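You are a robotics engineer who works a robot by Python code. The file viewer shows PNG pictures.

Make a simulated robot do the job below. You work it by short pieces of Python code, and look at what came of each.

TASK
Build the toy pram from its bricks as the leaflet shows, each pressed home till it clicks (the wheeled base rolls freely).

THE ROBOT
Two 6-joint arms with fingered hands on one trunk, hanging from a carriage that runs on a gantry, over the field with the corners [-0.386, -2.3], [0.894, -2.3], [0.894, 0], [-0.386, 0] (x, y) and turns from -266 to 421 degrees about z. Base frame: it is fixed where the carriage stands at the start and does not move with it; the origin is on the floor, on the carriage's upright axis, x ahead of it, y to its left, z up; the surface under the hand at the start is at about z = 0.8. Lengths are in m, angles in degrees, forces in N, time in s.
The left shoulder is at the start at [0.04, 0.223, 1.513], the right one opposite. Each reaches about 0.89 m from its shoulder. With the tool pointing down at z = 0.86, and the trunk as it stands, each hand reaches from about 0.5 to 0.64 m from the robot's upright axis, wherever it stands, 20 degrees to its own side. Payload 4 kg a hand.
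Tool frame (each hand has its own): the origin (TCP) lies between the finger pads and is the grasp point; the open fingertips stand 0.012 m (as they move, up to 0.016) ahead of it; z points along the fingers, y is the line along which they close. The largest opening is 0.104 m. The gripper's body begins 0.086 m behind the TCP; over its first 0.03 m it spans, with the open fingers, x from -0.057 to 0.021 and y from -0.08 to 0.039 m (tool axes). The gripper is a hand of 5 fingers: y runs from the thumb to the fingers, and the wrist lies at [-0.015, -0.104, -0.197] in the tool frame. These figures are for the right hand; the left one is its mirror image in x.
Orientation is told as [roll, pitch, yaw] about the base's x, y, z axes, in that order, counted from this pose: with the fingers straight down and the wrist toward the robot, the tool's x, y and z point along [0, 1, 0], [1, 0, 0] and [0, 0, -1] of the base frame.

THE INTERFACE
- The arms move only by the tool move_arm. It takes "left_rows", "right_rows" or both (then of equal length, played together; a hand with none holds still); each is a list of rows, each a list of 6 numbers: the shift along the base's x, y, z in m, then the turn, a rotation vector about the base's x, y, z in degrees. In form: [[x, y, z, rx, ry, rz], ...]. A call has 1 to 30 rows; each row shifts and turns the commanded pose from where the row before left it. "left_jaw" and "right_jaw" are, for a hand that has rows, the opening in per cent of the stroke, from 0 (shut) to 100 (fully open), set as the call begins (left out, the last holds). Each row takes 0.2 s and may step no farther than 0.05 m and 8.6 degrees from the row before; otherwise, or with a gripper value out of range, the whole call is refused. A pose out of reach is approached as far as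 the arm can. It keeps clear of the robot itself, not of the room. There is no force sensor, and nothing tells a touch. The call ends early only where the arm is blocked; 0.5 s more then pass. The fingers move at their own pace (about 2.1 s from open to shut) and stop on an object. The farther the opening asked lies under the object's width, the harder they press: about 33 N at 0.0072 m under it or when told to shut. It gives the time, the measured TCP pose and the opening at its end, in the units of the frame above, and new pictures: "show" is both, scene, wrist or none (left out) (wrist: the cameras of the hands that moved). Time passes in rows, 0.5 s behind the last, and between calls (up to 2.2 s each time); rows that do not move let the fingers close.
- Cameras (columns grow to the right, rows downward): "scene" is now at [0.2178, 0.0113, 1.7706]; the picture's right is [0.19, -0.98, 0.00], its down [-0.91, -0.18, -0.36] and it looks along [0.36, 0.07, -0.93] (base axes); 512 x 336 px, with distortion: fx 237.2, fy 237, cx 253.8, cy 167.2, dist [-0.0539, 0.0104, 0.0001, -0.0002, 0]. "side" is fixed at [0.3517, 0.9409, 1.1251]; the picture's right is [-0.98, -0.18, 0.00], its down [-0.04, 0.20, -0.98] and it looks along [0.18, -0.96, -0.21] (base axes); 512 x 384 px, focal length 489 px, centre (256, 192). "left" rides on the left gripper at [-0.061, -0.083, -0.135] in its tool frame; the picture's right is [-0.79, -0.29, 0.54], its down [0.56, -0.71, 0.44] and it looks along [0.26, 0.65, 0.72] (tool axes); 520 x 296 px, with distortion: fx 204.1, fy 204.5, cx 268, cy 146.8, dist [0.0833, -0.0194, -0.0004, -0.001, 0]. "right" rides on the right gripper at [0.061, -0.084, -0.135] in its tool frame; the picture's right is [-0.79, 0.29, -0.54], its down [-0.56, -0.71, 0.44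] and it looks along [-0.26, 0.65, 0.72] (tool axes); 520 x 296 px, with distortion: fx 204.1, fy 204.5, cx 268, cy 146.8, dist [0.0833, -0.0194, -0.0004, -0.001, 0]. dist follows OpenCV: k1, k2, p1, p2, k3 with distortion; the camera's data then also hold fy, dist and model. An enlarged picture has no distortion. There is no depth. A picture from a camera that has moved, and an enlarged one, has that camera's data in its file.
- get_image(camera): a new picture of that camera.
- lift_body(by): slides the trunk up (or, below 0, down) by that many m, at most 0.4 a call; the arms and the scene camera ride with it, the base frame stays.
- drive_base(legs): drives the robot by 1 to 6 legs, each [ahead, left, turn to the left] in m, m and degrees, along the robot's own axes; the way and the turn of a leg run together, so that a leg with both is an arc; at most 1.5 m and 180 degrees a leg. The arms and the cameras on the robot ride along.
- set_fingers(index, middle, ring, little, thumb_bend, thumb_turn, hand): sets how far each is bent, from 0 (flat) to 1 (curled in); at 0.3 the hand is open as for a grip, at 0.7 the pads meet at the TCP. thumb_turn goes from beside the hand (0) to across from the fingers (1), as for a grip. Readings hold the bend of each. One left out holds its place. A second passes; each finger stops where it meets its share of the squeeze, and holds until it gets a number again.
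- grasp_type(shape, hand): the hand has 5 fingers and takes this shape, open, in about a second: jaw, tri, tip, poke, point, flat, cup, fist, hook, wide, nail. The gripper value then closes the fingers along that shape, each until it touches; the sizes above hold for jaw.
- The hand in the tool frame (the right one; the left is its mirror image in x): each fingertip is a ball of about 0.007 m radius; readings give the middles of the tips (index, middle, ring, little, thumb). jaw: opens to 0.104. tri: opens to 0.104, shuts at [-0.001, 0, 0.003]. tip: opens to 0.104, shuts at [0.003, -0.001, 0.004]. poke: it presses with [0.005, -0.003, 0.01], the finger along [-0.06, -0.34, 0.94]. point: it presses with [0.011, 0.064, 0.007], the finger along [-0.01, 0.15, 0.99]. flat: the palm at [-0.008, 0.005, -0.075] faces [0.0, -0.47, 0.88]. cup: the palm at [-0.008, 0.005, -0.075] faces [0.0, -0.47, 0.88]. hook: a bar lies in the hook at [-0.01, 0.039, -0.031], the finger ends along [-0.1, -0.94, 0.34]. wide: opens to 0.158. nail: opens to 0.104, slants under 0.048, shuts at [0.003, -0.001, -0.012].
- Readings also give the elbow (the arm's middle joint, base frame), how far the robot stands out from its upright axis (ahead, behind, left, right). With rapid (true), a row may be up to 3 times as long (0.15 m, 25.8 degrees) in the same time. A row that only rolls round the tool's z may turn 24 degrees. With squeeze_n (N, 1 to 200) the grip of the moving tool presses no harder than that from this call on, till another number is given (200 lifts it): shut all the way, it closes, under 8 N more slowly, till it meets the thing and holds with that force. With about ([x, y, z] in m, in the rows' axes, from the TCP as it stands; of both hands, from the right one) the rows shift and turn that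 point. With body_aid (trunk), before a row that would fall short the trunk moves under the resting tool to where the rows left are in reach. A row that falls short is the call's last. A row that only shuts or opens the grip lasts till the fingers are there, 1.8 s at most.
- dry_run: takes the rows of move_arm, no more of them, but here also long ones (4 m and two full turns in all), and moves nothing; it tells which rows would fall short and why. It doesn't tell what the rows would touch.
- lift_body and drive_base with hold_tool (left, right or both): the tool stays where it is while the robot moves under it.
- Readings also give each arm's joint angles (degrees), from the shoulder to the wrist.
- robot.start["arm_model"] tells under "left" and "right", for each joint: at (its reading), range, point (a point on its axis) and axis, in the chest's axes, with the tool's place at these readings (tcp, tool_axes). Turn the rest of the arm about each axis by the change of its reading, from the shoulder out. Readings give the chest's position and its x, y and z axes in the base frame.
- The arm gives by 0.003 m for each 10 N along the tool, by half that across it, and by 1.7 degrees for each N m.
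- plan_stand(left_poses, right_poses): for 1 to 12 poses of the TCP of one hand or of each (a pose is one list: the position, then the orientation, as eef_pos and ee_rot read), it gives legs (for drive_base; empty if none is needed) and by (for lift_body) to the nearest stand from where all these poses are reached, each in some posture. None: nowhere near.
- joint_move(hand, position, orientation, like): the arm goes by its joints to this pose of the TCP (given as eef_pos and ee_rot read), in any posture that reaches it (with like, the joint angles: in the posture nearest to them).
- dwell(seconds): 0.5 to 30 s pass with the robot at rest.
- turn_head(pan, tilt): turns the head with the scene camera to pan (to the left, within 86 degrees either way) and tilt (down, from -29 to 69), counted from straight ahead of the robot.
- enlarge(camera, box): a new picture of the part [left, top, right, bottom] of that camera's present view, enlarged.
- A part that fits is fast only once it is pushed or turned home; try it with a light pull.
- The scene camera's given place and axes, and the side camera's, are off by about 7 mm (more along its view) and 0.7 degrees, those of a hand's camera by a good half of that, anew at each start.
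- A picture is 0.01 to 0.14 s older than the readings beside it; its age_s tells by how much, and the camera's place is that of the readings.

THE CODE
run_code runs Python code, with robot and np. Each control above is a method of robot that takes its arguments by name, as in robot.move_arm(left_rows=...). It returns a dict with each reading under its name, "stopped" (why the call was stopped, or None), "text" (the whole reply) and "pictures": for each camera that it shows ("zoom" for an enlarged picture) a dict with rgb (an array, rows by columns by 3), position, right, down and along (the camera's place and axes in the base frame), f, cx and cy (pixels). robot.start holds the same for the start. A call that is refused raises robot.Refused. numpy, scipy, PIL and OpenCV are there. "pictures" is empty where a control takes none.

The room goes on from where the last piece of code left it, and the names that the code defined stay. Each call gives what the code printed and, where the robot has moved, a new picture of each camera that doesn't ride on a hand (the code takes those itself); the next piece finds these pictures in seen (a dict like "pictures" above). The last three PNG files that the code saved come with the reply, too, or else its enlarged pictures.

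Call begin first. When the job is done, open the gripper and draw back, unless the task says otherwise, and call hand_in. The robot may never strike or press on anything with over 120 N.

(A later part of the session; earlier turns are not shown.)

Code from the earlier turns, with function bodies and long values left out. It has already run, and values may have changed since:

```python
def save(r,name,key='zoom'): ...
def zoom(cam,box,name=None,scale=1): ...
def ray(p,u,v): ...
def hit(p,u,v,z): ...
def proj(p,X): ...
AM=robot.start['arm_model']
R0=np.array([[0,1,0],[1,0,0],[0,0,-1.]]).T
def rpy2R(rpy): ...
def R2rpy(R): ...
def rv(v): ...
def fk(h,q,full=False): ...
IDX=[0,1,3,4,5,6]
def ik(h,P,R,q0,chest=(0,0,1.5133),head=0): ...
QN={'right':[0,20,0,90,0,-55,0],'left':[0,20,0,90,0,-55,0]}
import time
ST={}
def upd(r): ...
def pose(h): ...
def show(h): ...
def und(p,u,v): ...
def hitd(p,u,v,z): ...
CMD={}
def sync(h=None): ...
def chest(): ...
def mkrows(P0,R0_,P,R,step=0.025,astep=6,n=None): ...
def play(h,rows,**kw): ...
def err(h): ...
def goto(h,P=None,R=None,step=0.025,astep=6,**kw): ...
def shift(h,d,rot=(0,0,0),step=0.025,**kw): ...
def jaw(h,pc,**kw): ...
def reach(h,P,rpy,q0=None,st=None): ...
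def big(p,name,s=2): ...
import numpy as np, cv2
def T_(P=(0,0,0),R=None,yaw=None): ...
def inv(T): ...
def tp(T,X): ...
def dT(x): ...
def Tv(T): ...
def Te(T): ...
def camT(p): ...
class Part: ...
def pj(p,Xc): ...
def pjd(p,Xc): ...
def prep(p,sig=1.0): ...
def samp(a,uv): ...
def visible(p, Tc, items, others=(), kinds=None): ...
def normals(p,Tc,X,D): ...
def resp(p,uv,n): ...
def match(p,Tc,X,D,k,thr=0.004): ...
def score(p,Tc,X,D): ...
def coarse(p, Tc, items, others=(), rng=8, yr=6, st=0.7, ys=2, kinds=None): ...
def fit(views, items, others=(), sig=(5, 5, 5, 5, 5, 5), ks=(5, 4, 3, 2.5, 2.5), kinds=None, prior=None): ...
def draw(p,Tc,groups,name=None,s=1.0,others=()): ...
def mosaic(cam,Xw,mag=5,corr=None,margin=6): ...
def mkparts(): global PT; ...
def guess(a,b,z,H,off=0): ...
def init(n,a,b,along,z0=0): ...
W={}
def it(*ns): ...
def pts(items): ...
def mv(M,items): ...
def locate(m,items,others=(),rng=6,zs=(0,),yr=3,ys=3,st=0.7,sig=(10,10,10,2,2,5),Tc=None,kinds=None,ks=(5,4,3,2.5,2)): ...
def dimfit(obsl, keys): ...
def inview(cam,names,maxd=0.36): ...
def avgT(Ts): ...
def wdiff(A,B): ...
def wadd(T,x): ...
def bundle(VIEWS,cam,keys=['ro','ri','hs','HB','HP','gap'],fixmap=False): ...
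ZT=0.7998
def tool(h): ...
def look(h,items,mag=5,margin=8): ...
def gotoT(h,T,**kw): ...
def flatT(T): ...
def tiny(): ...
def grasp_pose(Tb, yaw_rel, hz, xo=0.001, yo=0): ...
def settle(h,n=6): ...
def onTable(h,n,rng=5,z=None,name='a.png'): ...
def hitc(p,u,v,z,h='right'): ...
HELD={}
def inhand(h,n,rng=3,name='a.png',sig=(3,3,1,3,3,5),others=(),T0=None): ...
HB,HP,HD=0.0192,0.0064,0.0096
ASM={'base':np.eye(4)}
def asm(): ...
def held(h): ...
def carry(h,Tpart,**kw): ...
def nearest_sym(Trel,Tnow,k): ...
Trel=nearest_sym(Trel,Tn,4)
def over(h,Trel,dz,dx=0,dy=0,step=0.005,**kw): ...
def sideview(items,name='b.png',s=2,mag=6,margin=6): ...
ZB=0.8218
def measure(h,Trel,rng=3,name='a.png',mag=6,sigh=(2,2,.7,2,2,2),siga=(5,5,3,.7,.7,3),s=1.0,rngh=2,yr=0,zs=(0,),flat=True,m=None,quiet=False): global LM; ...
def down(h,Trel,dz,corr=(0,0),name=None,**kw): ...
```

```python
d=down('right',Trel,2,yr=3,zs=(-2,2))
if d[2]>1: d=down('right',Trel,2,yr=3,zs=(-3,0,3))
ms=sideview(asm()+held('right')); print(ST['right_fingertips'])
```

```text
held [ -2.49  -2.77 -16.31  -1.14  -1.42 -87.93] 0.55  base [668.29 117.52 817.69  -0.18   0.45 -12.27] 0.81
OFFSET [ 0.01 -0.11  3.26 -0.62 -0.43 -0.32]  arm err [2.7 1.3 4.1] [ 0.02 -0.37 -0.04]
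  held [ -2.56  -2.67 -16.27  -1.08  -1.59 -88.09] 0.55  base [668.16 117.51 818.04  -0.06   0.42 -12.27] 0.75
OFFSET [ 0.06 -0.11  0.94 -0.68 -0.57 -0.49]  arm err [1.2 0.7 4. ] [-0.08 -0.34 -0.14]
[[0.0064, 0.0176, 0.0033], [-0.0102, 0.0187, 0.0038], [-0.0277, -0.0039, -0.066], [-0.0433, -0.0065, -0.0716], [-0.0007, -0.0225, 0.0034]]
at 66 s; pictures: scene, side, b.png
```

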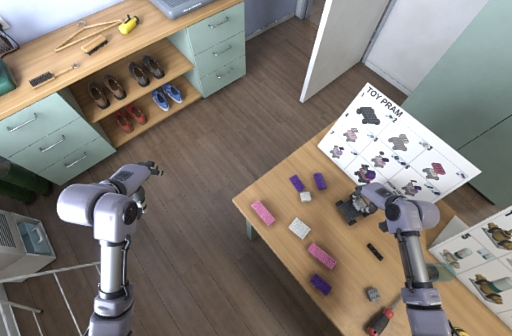

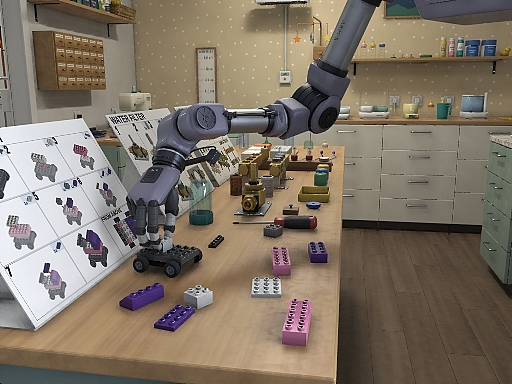

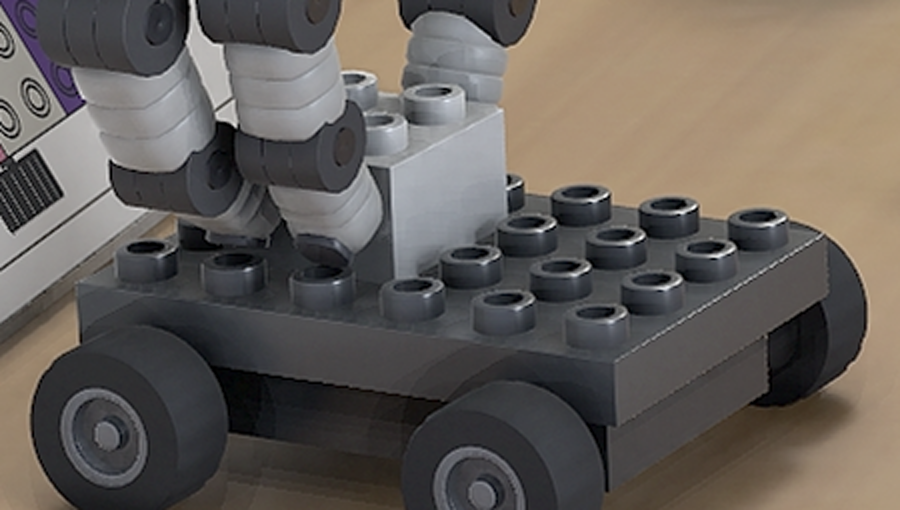

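```python
d=down('right',Trel,2,yr=1.5,zs=(-2,1))
d=down('right',Trel,2,yr=1.5,zs=(-2,1))
shift('right',[0,0,0.011],step=0.003)
d=measure('right',Trel,yr=1.5,zs=(-3,0,3,6),siga=(5,5,5,2,2,3))
ms=sideview(asm()+held('right'))
```

```text
held [ -2.56  -2.58 -16.13  -0.71  -1.22 -88.15] 0.52  base [668.02 117.46 816.67  -0.14   0.5  -12.36] 0.76
OFFSET [ 0.08 -0.01  0.47 -0.24 -0.28 -0.45]  arm err [3.  0.  4.9] [-0.1  -0.44  0.16]
  held [ -2.61  -2.55 -15.99  -0.72  -1.16 -88.18] 0.51  base [668.01 117.44 814.75  -0.17   0.54 -12.38] 0.76
OFFSET [ 0.05 -0.04  0.54 -0.21 -0.26 -0.46]  arm err [3.2 0.  6.9] [-0.1  -0.44  0.16]
  held [ -3.3   -1.5  -16.21  -2.46  -1.9  -90.38] 0.24  base [664.64 119.77 825.03   1.12  -0.06 -14.22] 0.21
OFFSET [ 2.92 -1.39  0.92 -3.3  -0.4  -0.82]  arm err [0.5 0.8 0.7] [-0.12 -0.13 -0.04]
at 68 s; pictures: scene, side, a.png, b.png
```

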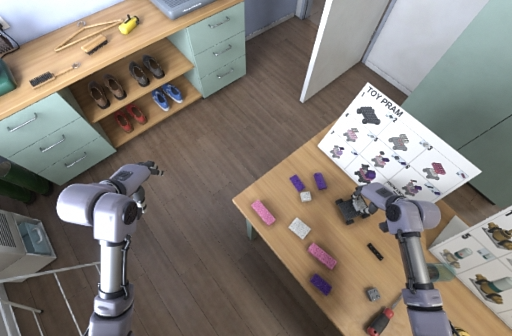

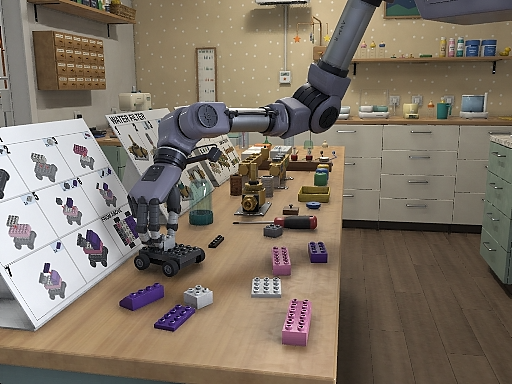

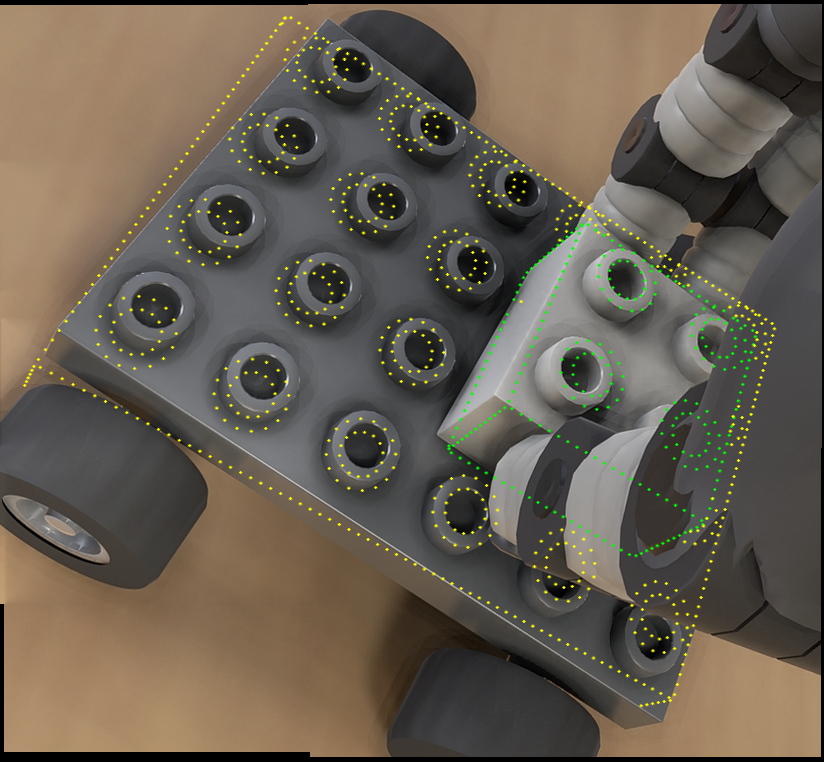

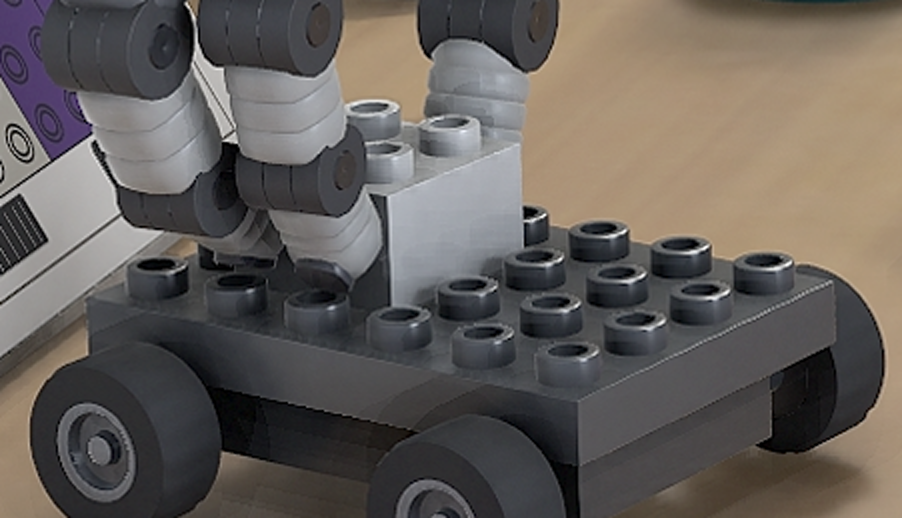

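```python
ASM['g2']=Trel.copy()
def findasm(h,rng=5,yr=6,zs=(0,),sig=(8,8,3,2,2,5),name='a.png',mag=5,s=1,others=()):
    m=look(h,asm(),mag=mag,margin=10)
    M,i=locate(m,asm(),others,rng=rng,yr=yr,ys=1.5,zs=zs,sig=sig,st=0.6,ks=(6,5,4,3,2.5,2)); W['base']=M@W['base']; print('base',Te(W['base']),i['n'],i['inl'])
    if name: draw(m,m['T'],[asm()],name,s)
    global LM; LM=m
    return m
shift('right',[0,0,0.02],step=0.005)
W['base']=tool('right')@HELD['right'][1]@inv(Trel)@T_((0.016,0,0))@T_(yaw=-5)@T_((-0.016,0,0))
m=findasm('right',zs=(-3,0,3),sig=(8,8,5,4,4,5))
Tgoal=T_((0.585,0.085,ZB),yaw=-45); Tb=inv(tool('right'))@W['base']; Tt=Tgoal@inv(Tb); print(reach('right',Tt[:3,3],Tt[:3,:3]),Tt[:3,3],R2rpy(Tt[:3,:3]))
```

```text
base [667.68 118.29 844.84  -0.23   0.51 -15.05] 1043 0.61
(np.True_, np.float64(34.0), [-19, 13, 110, 6, -53, 11]) [0.5968 0.0766 0.8489] [ 0.9392 -0.5077 45.3966]
at 70 s; pictures: scene, side, a.png
```

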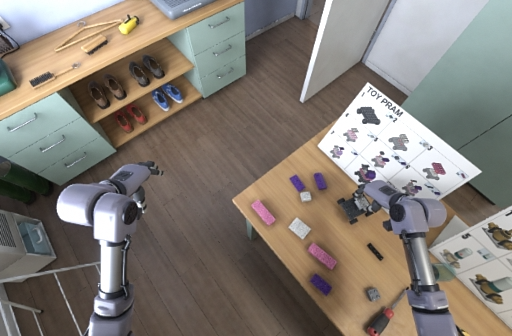

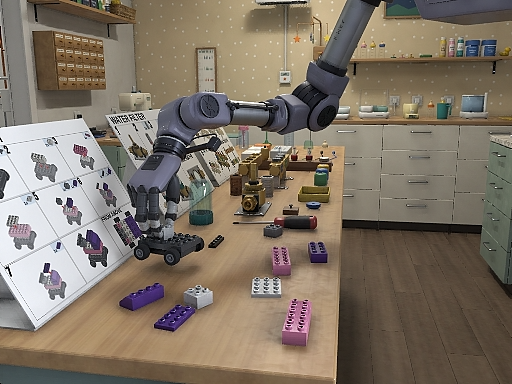

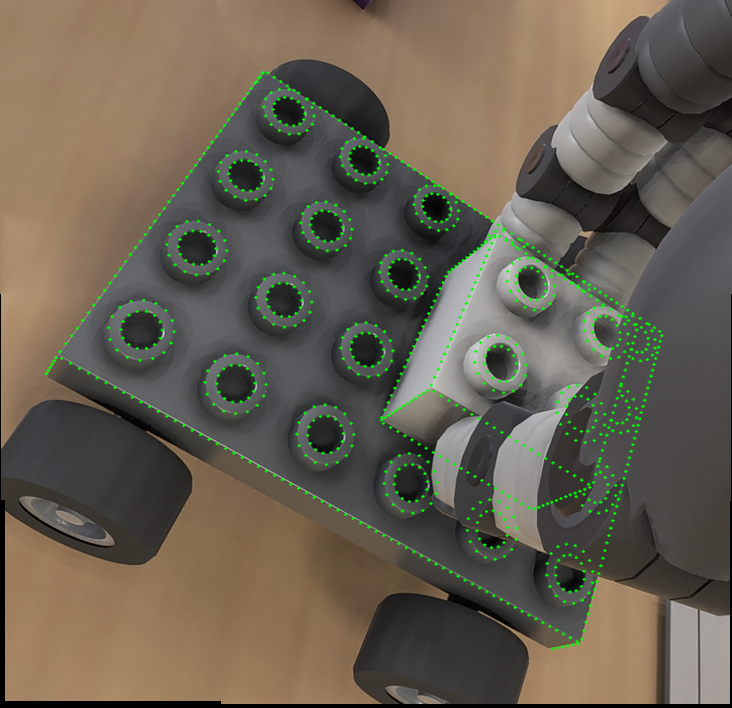

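```python
ASM['g2']=T_((0,0,0.0005))@Trel
Tt=T_(Tt[:3,3],rpy2R([0,0,45.4]))
gotoT('right',T_((0,0,0.02))@Tt,step=0.015,astep=4); gotoT('right',T_((0,0,-0.0005))@Tt,step=0.004)
jaw('right',42); play('right',[[0.]*6]); show('right')
shift('right',[0,0,0.04],step=0.01)
W['base']=Tgoal.copy(); m=findasm('right',sig=(8,8,1,.5,.5,5))
```

```text
right [0.5962 0.0776 0.8482] [-0.2, -0.3, 45.7] w 0.0435 q [-18.6, 11.5, 0.0, 109.7, 4.4, -54.0, 10.3]
base [583.    83.96 822.53  -0.4    0.34 -43.81] 1080 0.86
at 77 s; pictures: scene, side, a.png
```

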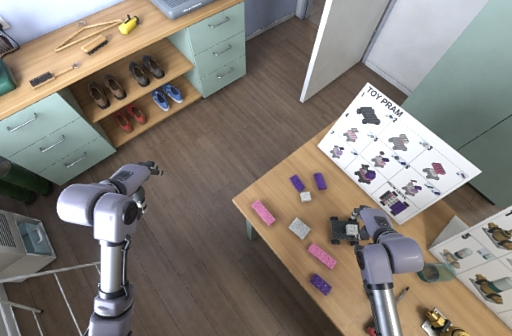

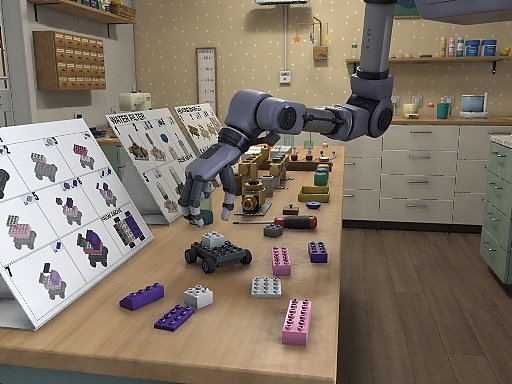

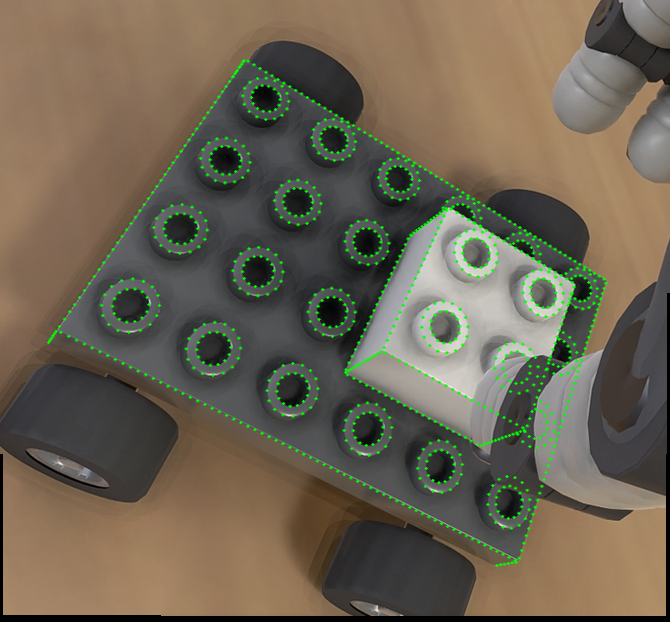

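```python
Tg=grasp_pose(W['g1'],180,0.018); print(R2rpy(Tg[:3,:3]),reach('right',Tg[:3,3],Tg[:3,:3]))
goto('right',(0.58,0.20,0.90),[0,0,100])
gotoT('right',T_((0,0,0.045))@Tg); print(err('right'))
m=onTable('right','g1')
```

```text
[  0.     0.   148.62] (np.True_, np.float64(22.6), [29, 2, 57, 39, -92, -101])
(array([0.1, 1.1, 0.2]), array([ 0.09, -0.05,  0.08]))
g1 [570.88 261.21 800.12  -0.02  -0.07 -31.37] {'n': 291, 'inl': 0.84, 'med': 0.19, 'sd': array([0.16, 0.11, 0.31, 0.13, 0.13, 0.17])}
at 81 s; pictures: scene, side, a.png
```

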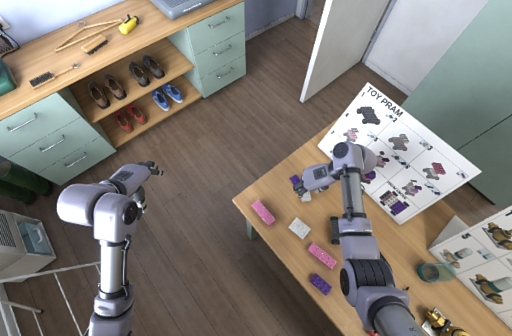

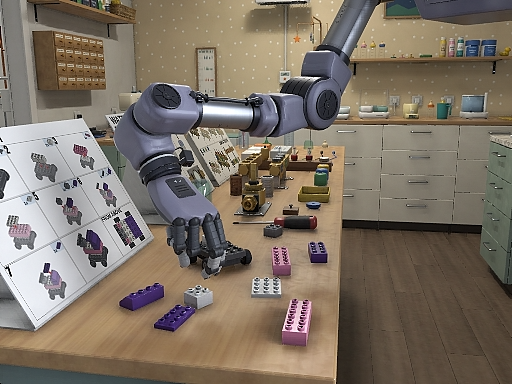

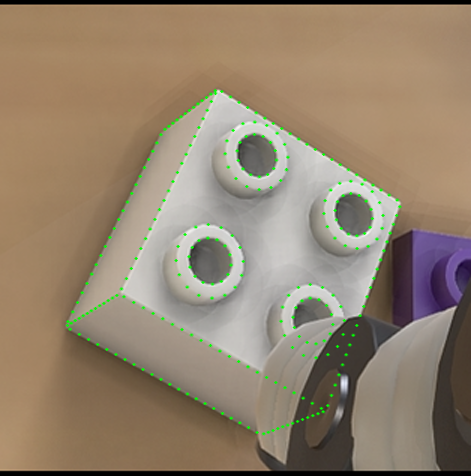

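```python
def pick(h,n,Tg,sq=200,name=None):
    gotoT(h,Tg,step=0.012); jaw(h,0,squeeze_n=sq); play(h,[[0.]*6]*2); show(h); print(ST[h+'_fingertips'])
    return inhand(h,n,name=name)
Tg=grasp_pose(W['g1'],180,0.018,xo=0.002,yo=0.002); pick('right','g1',Tg)
shift('right',[0,0,0.08],step=0.015)
Trel=nearest_sym(T_((-0.016,0,HD)),T_(yaw=46-148.6)@held('right')[0][1],4)
Tt=W['base']@T_((-0.0015,0,0.045))@Trel@inv(HELD['right'][1]); print(reach('right',Tt[:3,3],Tt[:3,:3]),Tt[:3,3])
gotoT('right',Tt); over('right',Trel,27,dx=-2,step=0.01)
d=measure('right',Trel,yr=3,rng=4,siga=(5,5,1,.5,.5,3))
```

```text
right [0.5677 0.2608 0.8185] [-0.2, 0.0, 148.7] w 0.0202 q [28.7, 2.3, 0.0, 56.9, 38.5, -92.2, -100.6]
[[0.0067, 0.0178, 0.004], [-0.0105, 0.0175, 0.0039], [-0.027, -0.0046, -0.0648], [-0.0424, -0.0077, -0.0694], [-0.0015, -0.0221, 0.003]]
g1 [570.95 261.24 800.42   0.95  -0.66 -29.99] in tool [  -2.04   -2.06  -17.7     0.95   -0.66 -178.62] {'n': 288, 'inl': 0.6, 'med': 0.28, 'sd': array([0.21, 0.12, 0.29, 0.19, 0.27, 0.16])}
(np.True_, np.float64(24.9), [-18, 6, 119, 2, -64, 9]) [0.5711 0.0987 0.895 ]
  held [ -2.31  -1.5  -17.91   0.91  -0.6  179.7 ] 0.55  base [583.87  84.86 822.59   0.02   0.21 -43.63] 0.63
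OFFSET [-2.49 -1.17 26.78 -0.39  0.18 -1.85]  arm err [ 0.4  0.2 -2. ] [-0.16 -0.41 -0.  ]
at 92 s; pictures: scene, side, a.png
```

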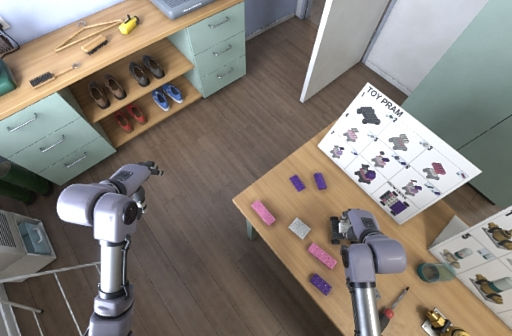

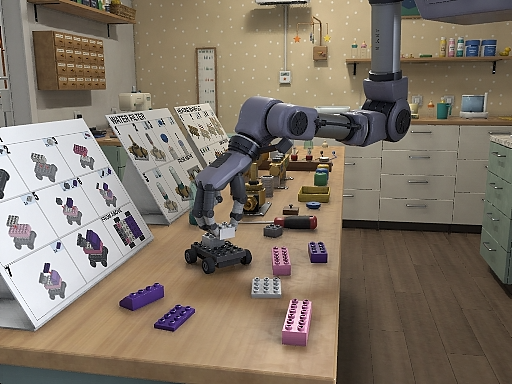

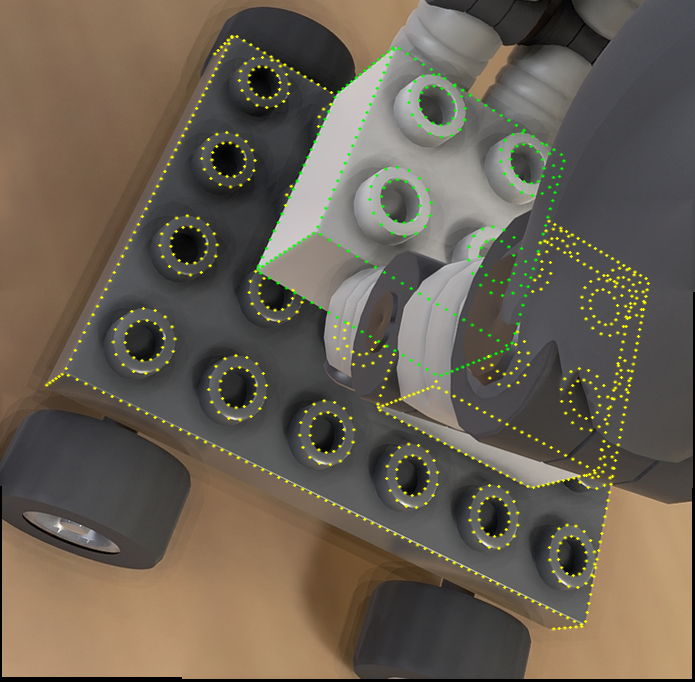

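```python
SA=(5,5,1,.5,.5,3)
over('right',Trel,24,dx=-1.5); over('right',Trel,8,dx=-1.5,step=0.004); d=measure('right',Trel,yr=1.5,siga=SA,name=None)
over('right',Trel,6.5,dx=-0.3); d=measure('right',Trel,yr=1.5,siga=SA)
ms=sideview(asm()+held('right'))
```

```text
held [  -2.21   -1.87  -17.95    0.24   -0.93 -178.64] 0.53  base [584.38  84.42 822.84   0.03   0.01 -43.43] 0.55
OFFSET [-1.74  0.13  7.77 -0.31  0.84  1.46]  arm err [ 0.5  1.3 -1.5] [ 0.05 -0.21 -0.25]
  held [  -2.18   -1.87  -17.98    0.19   -0.93 -178.59] 0.53  base [584.36  83.9  822.15   0.2    0.08 -43.61] 0.55
OFFSET [-0.66  0.43  7.13 -0.17 -0.02  0.22]  arm err [-0.8  2.5 -0.1] [-0.17 -0.09 -0.11]
at 94 s; pictures: scene, side, a.png, b.png
```

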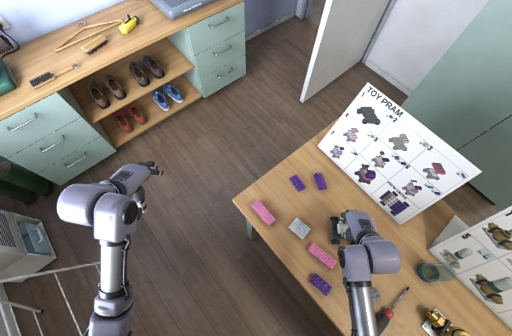

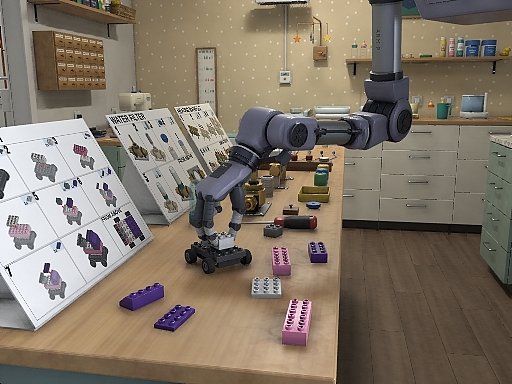

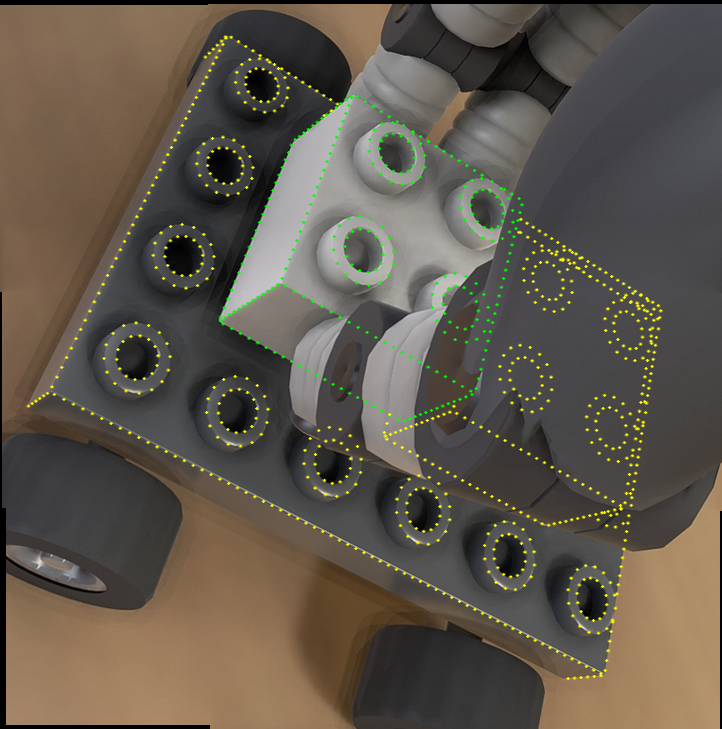

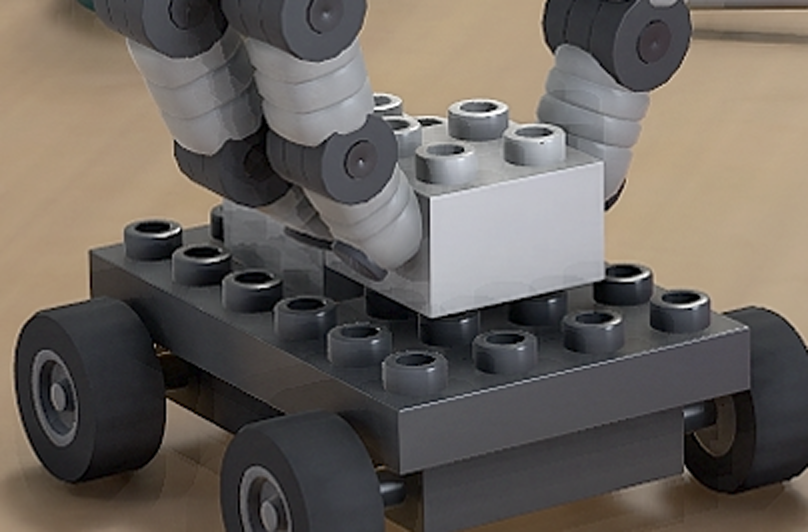

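```python
d=down('right',Trel,2,(0.55,-0.4),yr=3)
d=down('right',Trel,3,(-d[0]*0.5,-d[1]*0.5),yr=3,zs=(-1,1))
d=down('right',Trel,3,yr=3,zs=(-2,1),name='a.png')
```

```text
held [  -2.2    -1.87  -17.98    0.25   -0.93 -178.64] 0.55  base [584.27  84.4  821.37   0.22   0.08 -43.55] 0.54
OFFSET [ 0.31 -0.27  5.92 -0.19 -0.07  0.12]  arm err [-0.   0.4 -0.5] [-0.17 -0.09 -0.11]
  held [  -2.29   -1.61  -17.81    0.24   -0.94 -179.11] 0.53  base [583.97  84.25 820.73   0.16   0.11 -43.78] 0.53
OFFSET [-0.01 -0.    3.72 -0.14 -0.08 -0.12]  arm err [1.6 0.3 1. ] [-0.17 -0.09 -0.11]
  held [  -2.52   -1.73  -17.5     0.53   -1.07 -179.08] 0.54  base [583.86  83.97 818.53   0.17   0.12 -43.84] 0.53
OFFSET [-0.    0.02  3.22 -0.28 -0.39 -0.02]  arm err [ 1.4 -2.2  2.4] [-0.09 -0.3  -0.01]
at 96 s; pictures: scene, side, a.png
```

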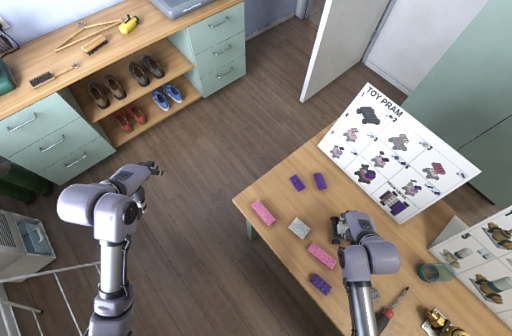

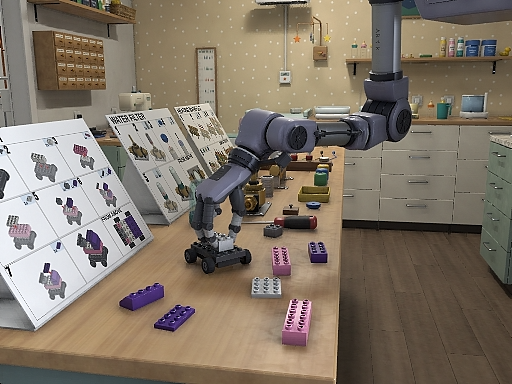

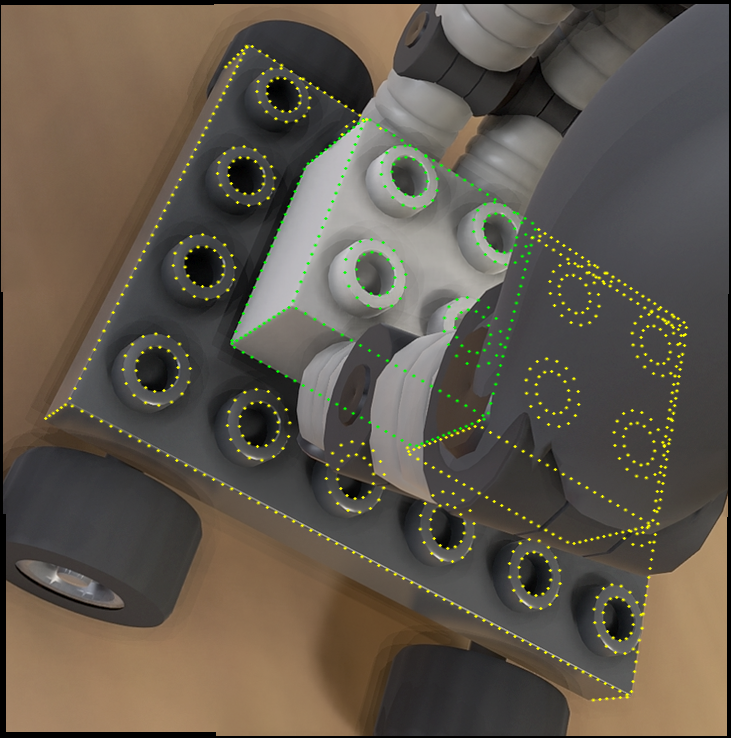

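```python
d=down('right',Trel,3,yr=1.5,zs=(-2,1))
d=down('right',Trel,3,yr=1.5,zs=(-2,1))
d=down('right',Trel,2,yr=1.5,zs=(-2,1))
ms=sideview(asm()+held('right'))
```

```text
held [  -2.5    -1.86  -17.35    1.2    -0.95 -179.11] 0.56  base [583.96  83.92 818.06   0.15   0.1  -43.86] 0.49
OFFSET [ 0.03 -0.02  0.85 -0.15 -1.03 -0.03]  arm err [1.3 0.  3.6] [-0.09 -0.3  -0.01]
  held [  -2.62   -1.6   -17.16   -0.07   -1.28 -179.06] 0.53  base [583.63  83.98 815.82   0.11   0.11 -43.84] 0.49
OFFSET [ 0.04  0.06  0.28 -0.44  0.22 -0.02]  arm err [1.3 1.1 6. ] [-0.09 -0.3  -0.11]
  held [  -2.76   -1.63  -16.92   -0.18   -1.31 -179.11] 0.52  base [583.56  83.84 814.06   0.11   0.1  -43.88] 0.49
OFFSET [ 0.03  0.05  0.27 -0.46  0.35 -0.02]  arm err [1.8 0.9 7.6] [-0.09 -0.3  -0.11]
at 98 s; pictures: scene, side, b.png
```

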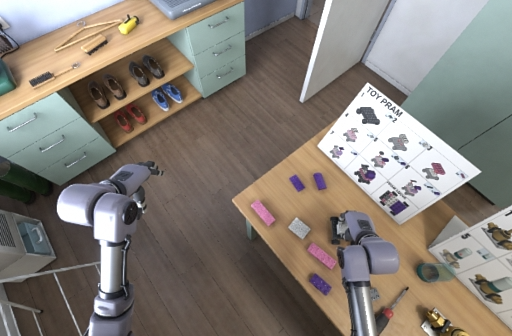

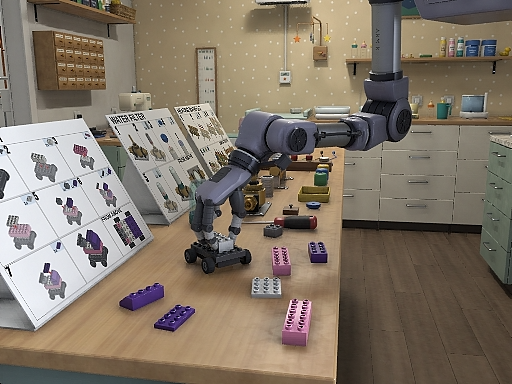

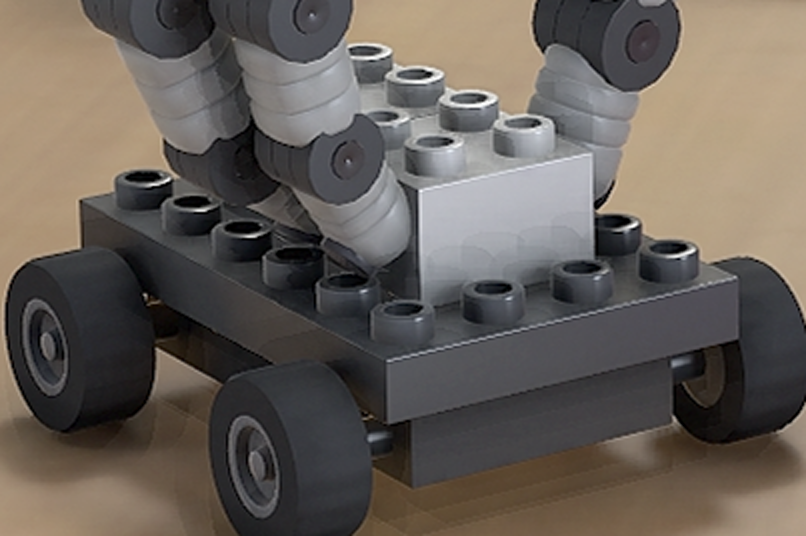

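```python
def pulltest(h,Trel,up=4,**kw):
    dz=(ZB-W['base'][2,3]); shift(h,[0,0,dz+up*1e-3],step=0.003); robot.dwell(seconds=0.5)
    T=W['base'].copy(); T[2,3]=ZB+up*1e-3; W['base']=T
    d=measure(h,Trel,flat=False,yr=6,zs=(-3,0,2),siga=(5,5,5,3,3,3),**kw); shift(h,[0,0,-up*1e-3],step=0.002); return d
def release(h,n,Trel,pc,up=0.04,dzo=0.0004):
    jaw(h,pc); play(h,[[0.]*6]); ASM[n]=T_((0,0,dzo))@Trel; shift(h,[0,0,up],step=0.008); T=flatT(W['base']); T[2,3]=ZB; W['base']=T
pulltest('right',Trel,name=None)
release('right','g1',Trel,42)
m=findasm('right',sig=(8,8,1,.5,.5,5))
ms=sideview(asm())
```

```text
held [  -2.89   -1.78  -17.34    0.21   -0.57 -178.72] 0.54  base [584.19  83.99 824.82   0.91  -0.03 -43.3 ] 0.5
OFFSET [-0.16 -0.31  0.87 -0.52  0.07 -0.21]  arm err [ 1.6  1.4 -1.5] [-0.1  -0.16 -0.11]
base [584.3   84.33 821.08  -0.04   0.19 -43.26] 1169 0.65
at 104 s; pictures: scene, side, a.png, b.png
```

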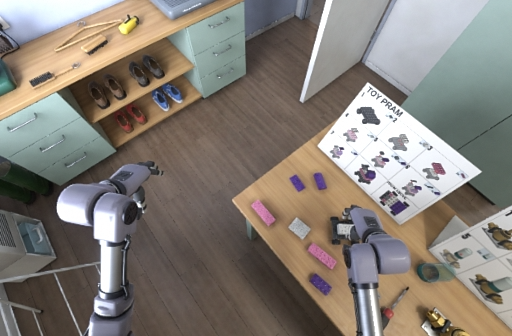

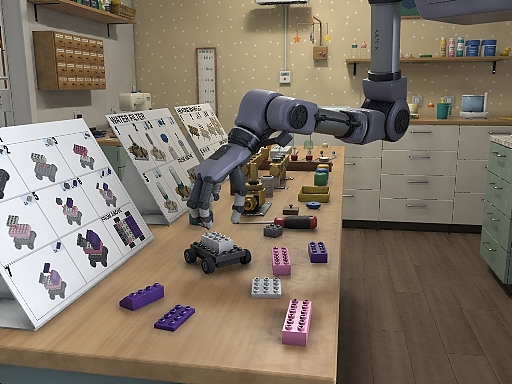

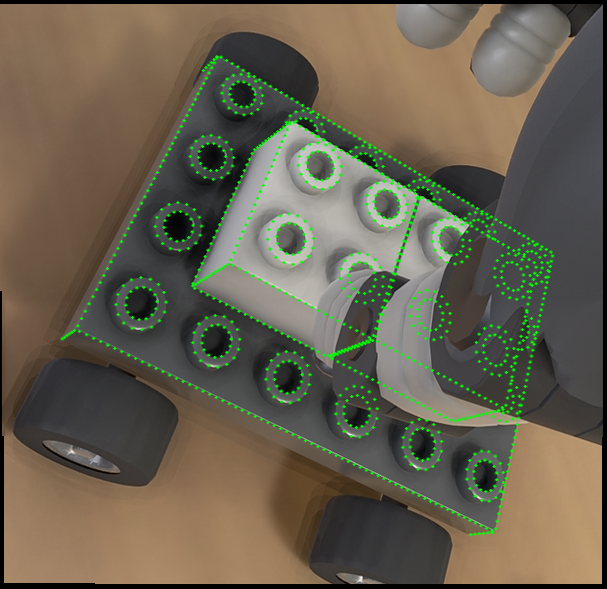

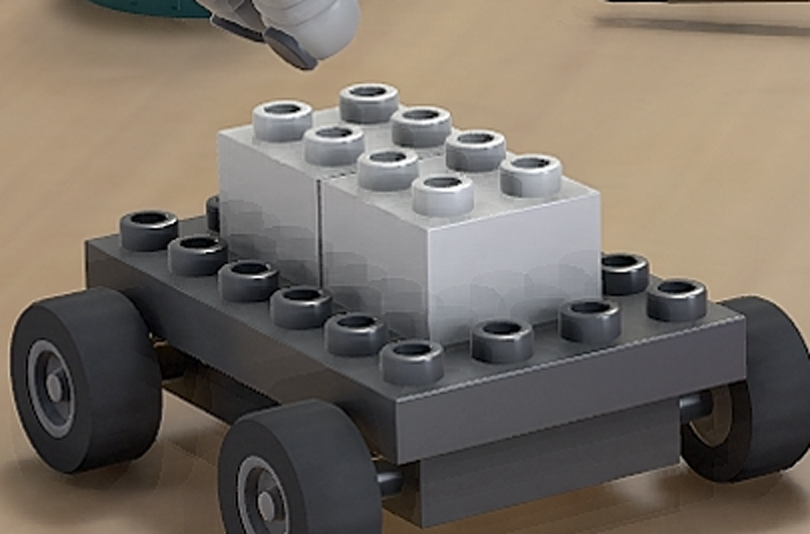

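```python
Tg=grasp_pose(W['pk2'],90,0.018,xo=0.002,yo=0.002); print(R2rpy(Tg[:3,:3]),reach('right',Tg[:3,3],Tg[:3,:3]),reach('right',Tg[:3,3]+[0,0,0.09],Tg[:3,:3]))
shift('right',[0,0,0.02]); gotoT('right',T_((0,0,0.08))@Tg); gotoT('right',T_((0,0,0.045))@Tg); print(err('right'),ST['right_elbow'])
m=onTable('right','pk2')
```

```text
[ 0.      0.     10.1962] (np.True_, np.float64(3.0), [-28, -20, 104, -46, -47, 49]) (np.False_, np.float64(0.0), [-27, -23, 122, -37, -60, 32])
(array([57.1, 10. ,  5.9]), array([ 0.26, -0.44, 18.3 ])) [0.1809, -0.1588, 1.0693]
pk2 [461.95  79.15 799.76  -0.     0.   -82.47] {'n': 290, 'inl': 0.08, 'med': 0.61, 'sd': array([0.22, 0.27, 0.48, 0.15, 0.15, 0.48])}
at 107 s; pictures: scene, side, a.png
```

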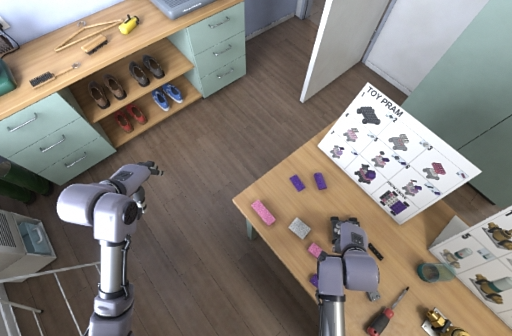

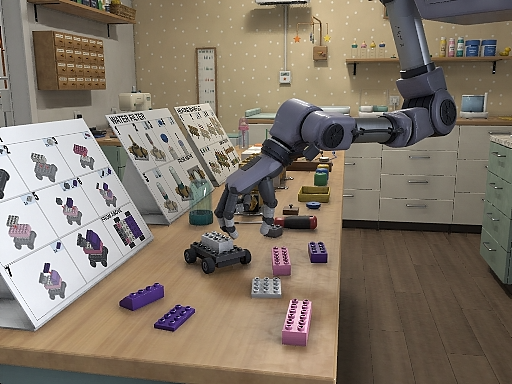

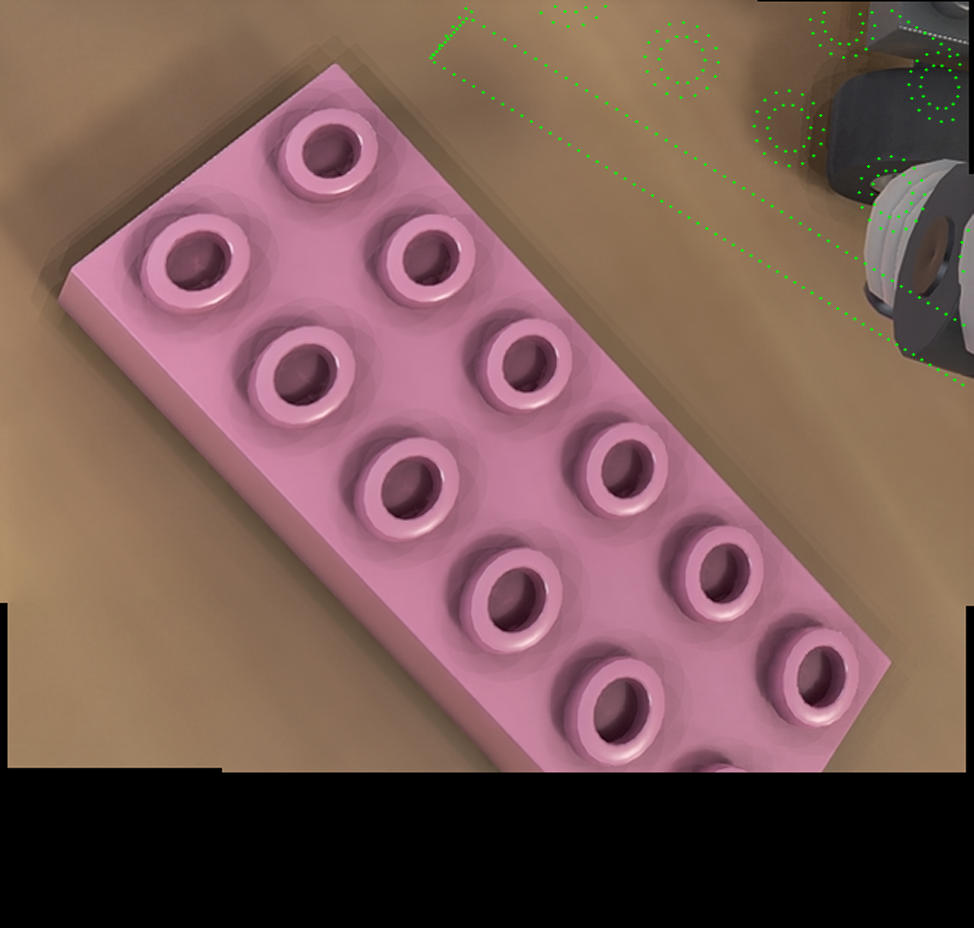

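```python
sync('right')
r=robot.dry_run(right_rows=[[0,0,0.01,0,0,0]]*3); print(r)
def pathcheck(h,rows):
    P,R=CMD[h]; q=np.array(ST[h+'_joint angles']); c,hd=chest(); worst=99; rg=np.array(AM[h]['range'])[IDX]
    for w in rows:
        P=P+np.array(w[:3]); R=rv(w[3:])@R; q,e=ik(h,P,R,q,c,hd)
        worst=min(worst,np.minimum(q[IDX]-rg[:,0],rg[:,1]-q[IDX]).min() if e<1 else -1)
    return worst
def play(h,rows,**kw):
    global LR
    if np.abs(np.array(rows)).sum()>0.03:
        w=pathcheck(h,rows)
        if w<2: raise RuntimeError(f'path out of reach, margin {w}')
    for i in range(0,len(rows),30):
        ch=rows[i:i+30]; e0=err(h)[0]
        LR=r=upd(robot.move_arm(**{h+'_rows':ch},**kw))
        P,R=CMD[h]
        for w in ch: P=P+np.array(w[:3]); R=rv(w[3:])@R
        CMD[h]=(P,R); e=err(h)
        if r.get('stopped') or np.linalg.norm(e[0][:2])>7 or abs(e[0][2])>16 or np.linalg.norm(e[1])>4:
            print(r['text'][:500],e); raise RuntimeError('move fell short or stopped')
    return r
r=shift('right',[0,0,0.03],step=0.01); print(err('right')); print(r['text'][:300]); tiny()
```

```text
{'stopped': None, 'text': 'every row is in reach\nright fingertips at the last pose, as now bent (base frame): [[0.545, 0.111, 0.894], [0.554, 0.095, 0.894], [0.53, 0.063, 0.953], [0.535, 0.048, 0.96], [0.498, 0.075, 0.895]]', 'every row is in reach': '', 'right fingertips at the last pose, as now bent (base frame)': [[0.545, 0.111, 0.894], [0.554, 0.095, 0.894], [0.53, 0.063, 0.953], [0.535, 0.048, 0.96], [0.498, 0.075, 0.895]], 'pictures': {}}
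(array([0. , 0.2, 0.2]), array([ 0.05, -0.09,  0.  ]))
clock: 108.3
left_eef_pos: [0.1638, 0.5327, 1.0093]
left_ee_rot: [-0.1, 0.0, 39.7]
left_grip_width: 0.1037
left_shape: jaw
left_bend: [0.3, 0.3, 0.3, 0.3, 0.3, 0.98]
left_fingertips: [[-0.0112, 0.0576, 0.0025], [0.0104, 0.0587, 0.0039], [0.0317, 0.0595, 0.0001], [0.0552, 0.0554, -0.0176], [0.0006, -
at 108 s; pictures: scene, side, a.png
```

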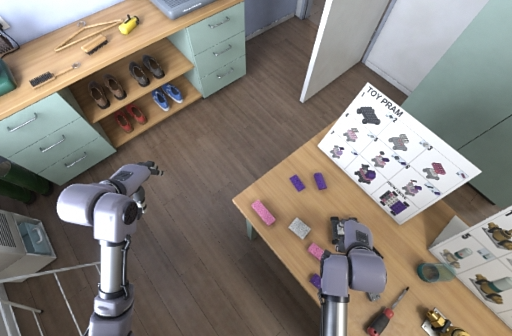

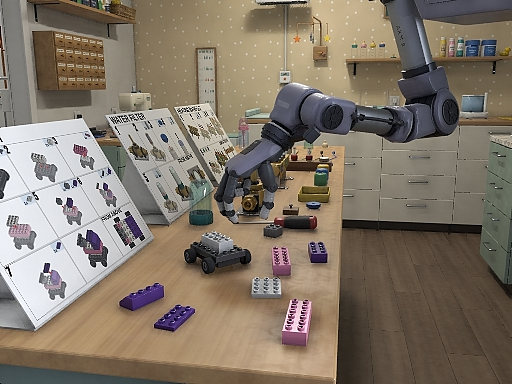

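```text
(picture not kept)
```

```python
W['pk2']=T_((0.46503,0.07773,ZT),yaw=-79.8)
def margin(h,T,st,q0=None):
    q,e=ik(h,T[:3,3],T[:3,:3],QN[h] if q0 is None else q0,np.array(st[:3]),st[3]); rg=np.array(AM[h]['range'])[IDX]
    return (np.minimum(q[IDX]-rg[:,0],rg[:,1]-q[IDX]).min() if e<1 else -e/5),q
def best_stand(poses,xs=(-0.05,0,0.05,0.1,0.15),ys=(0,),hs=(20,30,40,50,60),zs=None,top=4):
    zs=zs or [chest()[0][2]]; out=[]
    for x in xs:
        for y in ys:
            for z in zs:
                for hd in hs:
                    mm=99
                    for h,T in poses:
                        mm=min(mm,margin(h,T,(x,y,z,hd))[0])
                        if mm<0: break
                    out.append((round(float(mm),1),x,y,round(float(z),3),hd))
    out.sort(reverse=True); return out[:top]
def drive_to(x,y,hd):
    c,h0=chest(); d=rv([0,0,-h0])@np.array([x-c[0],min(y,0)-c[1],0]); legs=[]
    if np.linalg.norm(d)>0.004: legs.append([float(d[0]),float(d[1]),0])
    if abs(hd-h0)>0.7: legs.append([0,0,float(hd-h0)])
    r=upd(robot.drive_base(legs=legs)); sync(); print('stand',chest(),pose('right')[0],pose('left')[0])
Tg=grasp_pose(W['pk2'],90,0.018,xo=0.002,yo=0.002)
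Tp=grasp_pose(W['base']@T_((0,-0.016,HD+HB)),90,0.018)
t0=time.time(); print(best_stand([('right',Tg),('right',T_((0,0,0.09))@Tg),('right',Tp),('right',T_((0,0,0.05))@Tp)])); print(time.time()-t0)
```

```text
[(25.0, -0.05, 0, 1.393, 60), (24.8, -0.05, 0, 1.393, 50), (21.5, 0, 0, 1.393, 60), (15.6, 0, 0, 1.393, 50)]
4.186336517333984
at 108 s; pictures: none, as the robot has not moved
```

```python
drive_to(-0.03,0,50)
gotoT('right',T_((0,0,0.08))@Tg); gotoT('right',T_((0,0,0.045))@Tg); print(settle('right',4))
m=onTable('right','pk2')
```

```text
stand (array([-0.0329, -0.0004,  1.3928]), np.float64(49.89586326206169)) [0.3951 0.0878 0.8998] [0.0359 0.5308 1.0092]
(array([ 0.43,  0.7 ,  0.37, -0.06, -0.21, -0.1 ]), array([0.18, 0.36, 0.04, 0.  , 0.  , 0.  ]))
pk2 [465.18  77.83 799.73   0.03  -0.06 -79.86] {'n': 666, 'inl': 0.66, 'med': 0.15, 'sd': array([0.06, 0.09, 0.18, 0.11, 0.11, 0.08])}
at 114 s; pictures: scene, side, a.png
```

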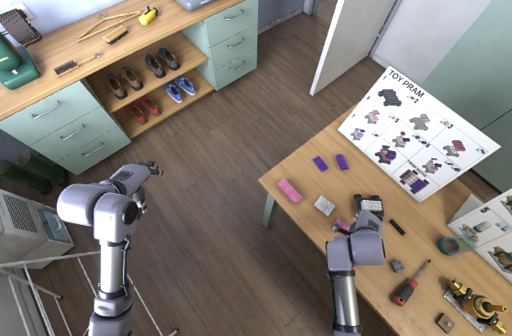

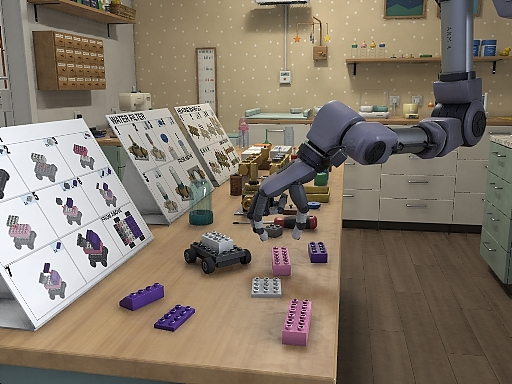

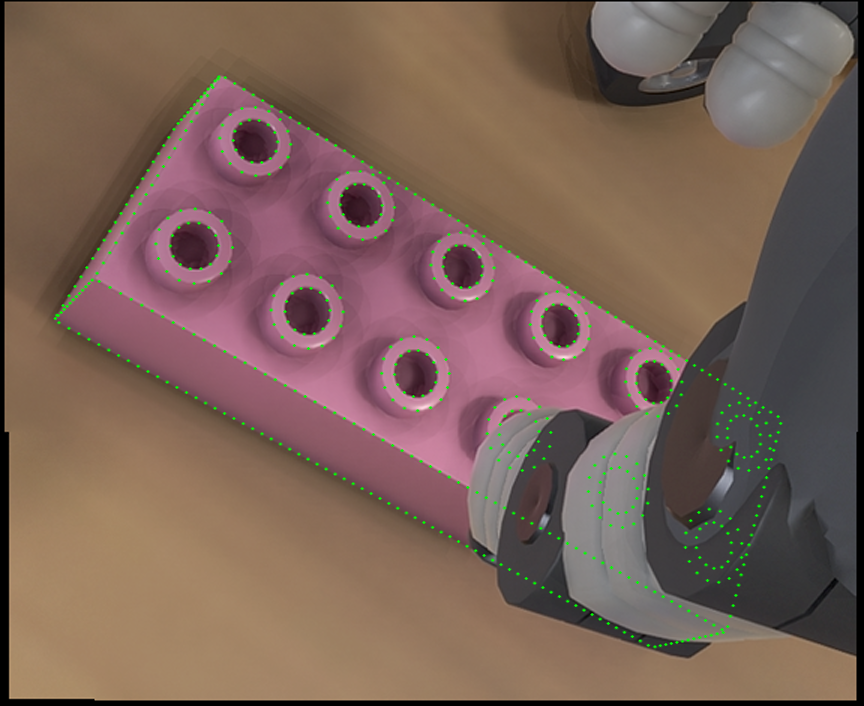

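```python
Tg=grasp_pose(W['pk2'],90,0.018,xo=0.002,yo=0.002); pick('right','pk2',Tg)
shift('right',[0,0,0.085],step=0.015)
Trel=nearest_sym(T_((0,-0.016,HD+HB)),T_(yaw=36)@held('right')[0][1],2)
over('right',Trel,35,step=0.02); over('right',Trel,14,step=0.008)
d=measure('right',Trel,yr=3,rng=4,siga=SA,mag=5)
```

```text
right [0.4663 0.0808 0.8172] [0.2, 0.1, 10.3] w 0.0222 q [-14.1, -0.5, 0.0, 97.5, -27.7, -56.4, 49.5]
[[0.0067, 0.0189, 0.0034], [-0.0092, 0.0184, 0.0032], [-0.0255, -0.0065, -0.0633], [-0.0417, -0.0092, -0.0679], [-0.0006, -0.0214, 0.0032]]
pk2 [465.69  77.66 800.88  -0.22  -0.51 -79.43] in tool [ -1.53  -2.26 -16.85  -0.22  -0.51 -89.57] {'n': 652, 'inl': 0.51, 'med': 0.21, 'sd': array([0.05, 0.11, 0.16, 0.14, 0.13, 0.09])}
  held [ -1.67  -1.49 -16.86  -0.17  -0.77 -91.93] 0.54  base [586.49  83.13 822.6    0.05  -0.08 -43.42] 0.71
OFFSET [-2.95 -0.71 12.5  -0.07  0.01 -2.21]  arm err [-0.7  2.4 -1. ] [-0.27  0.12 -0.  ]
at 122 s; pictures: scene, side, a.png
```

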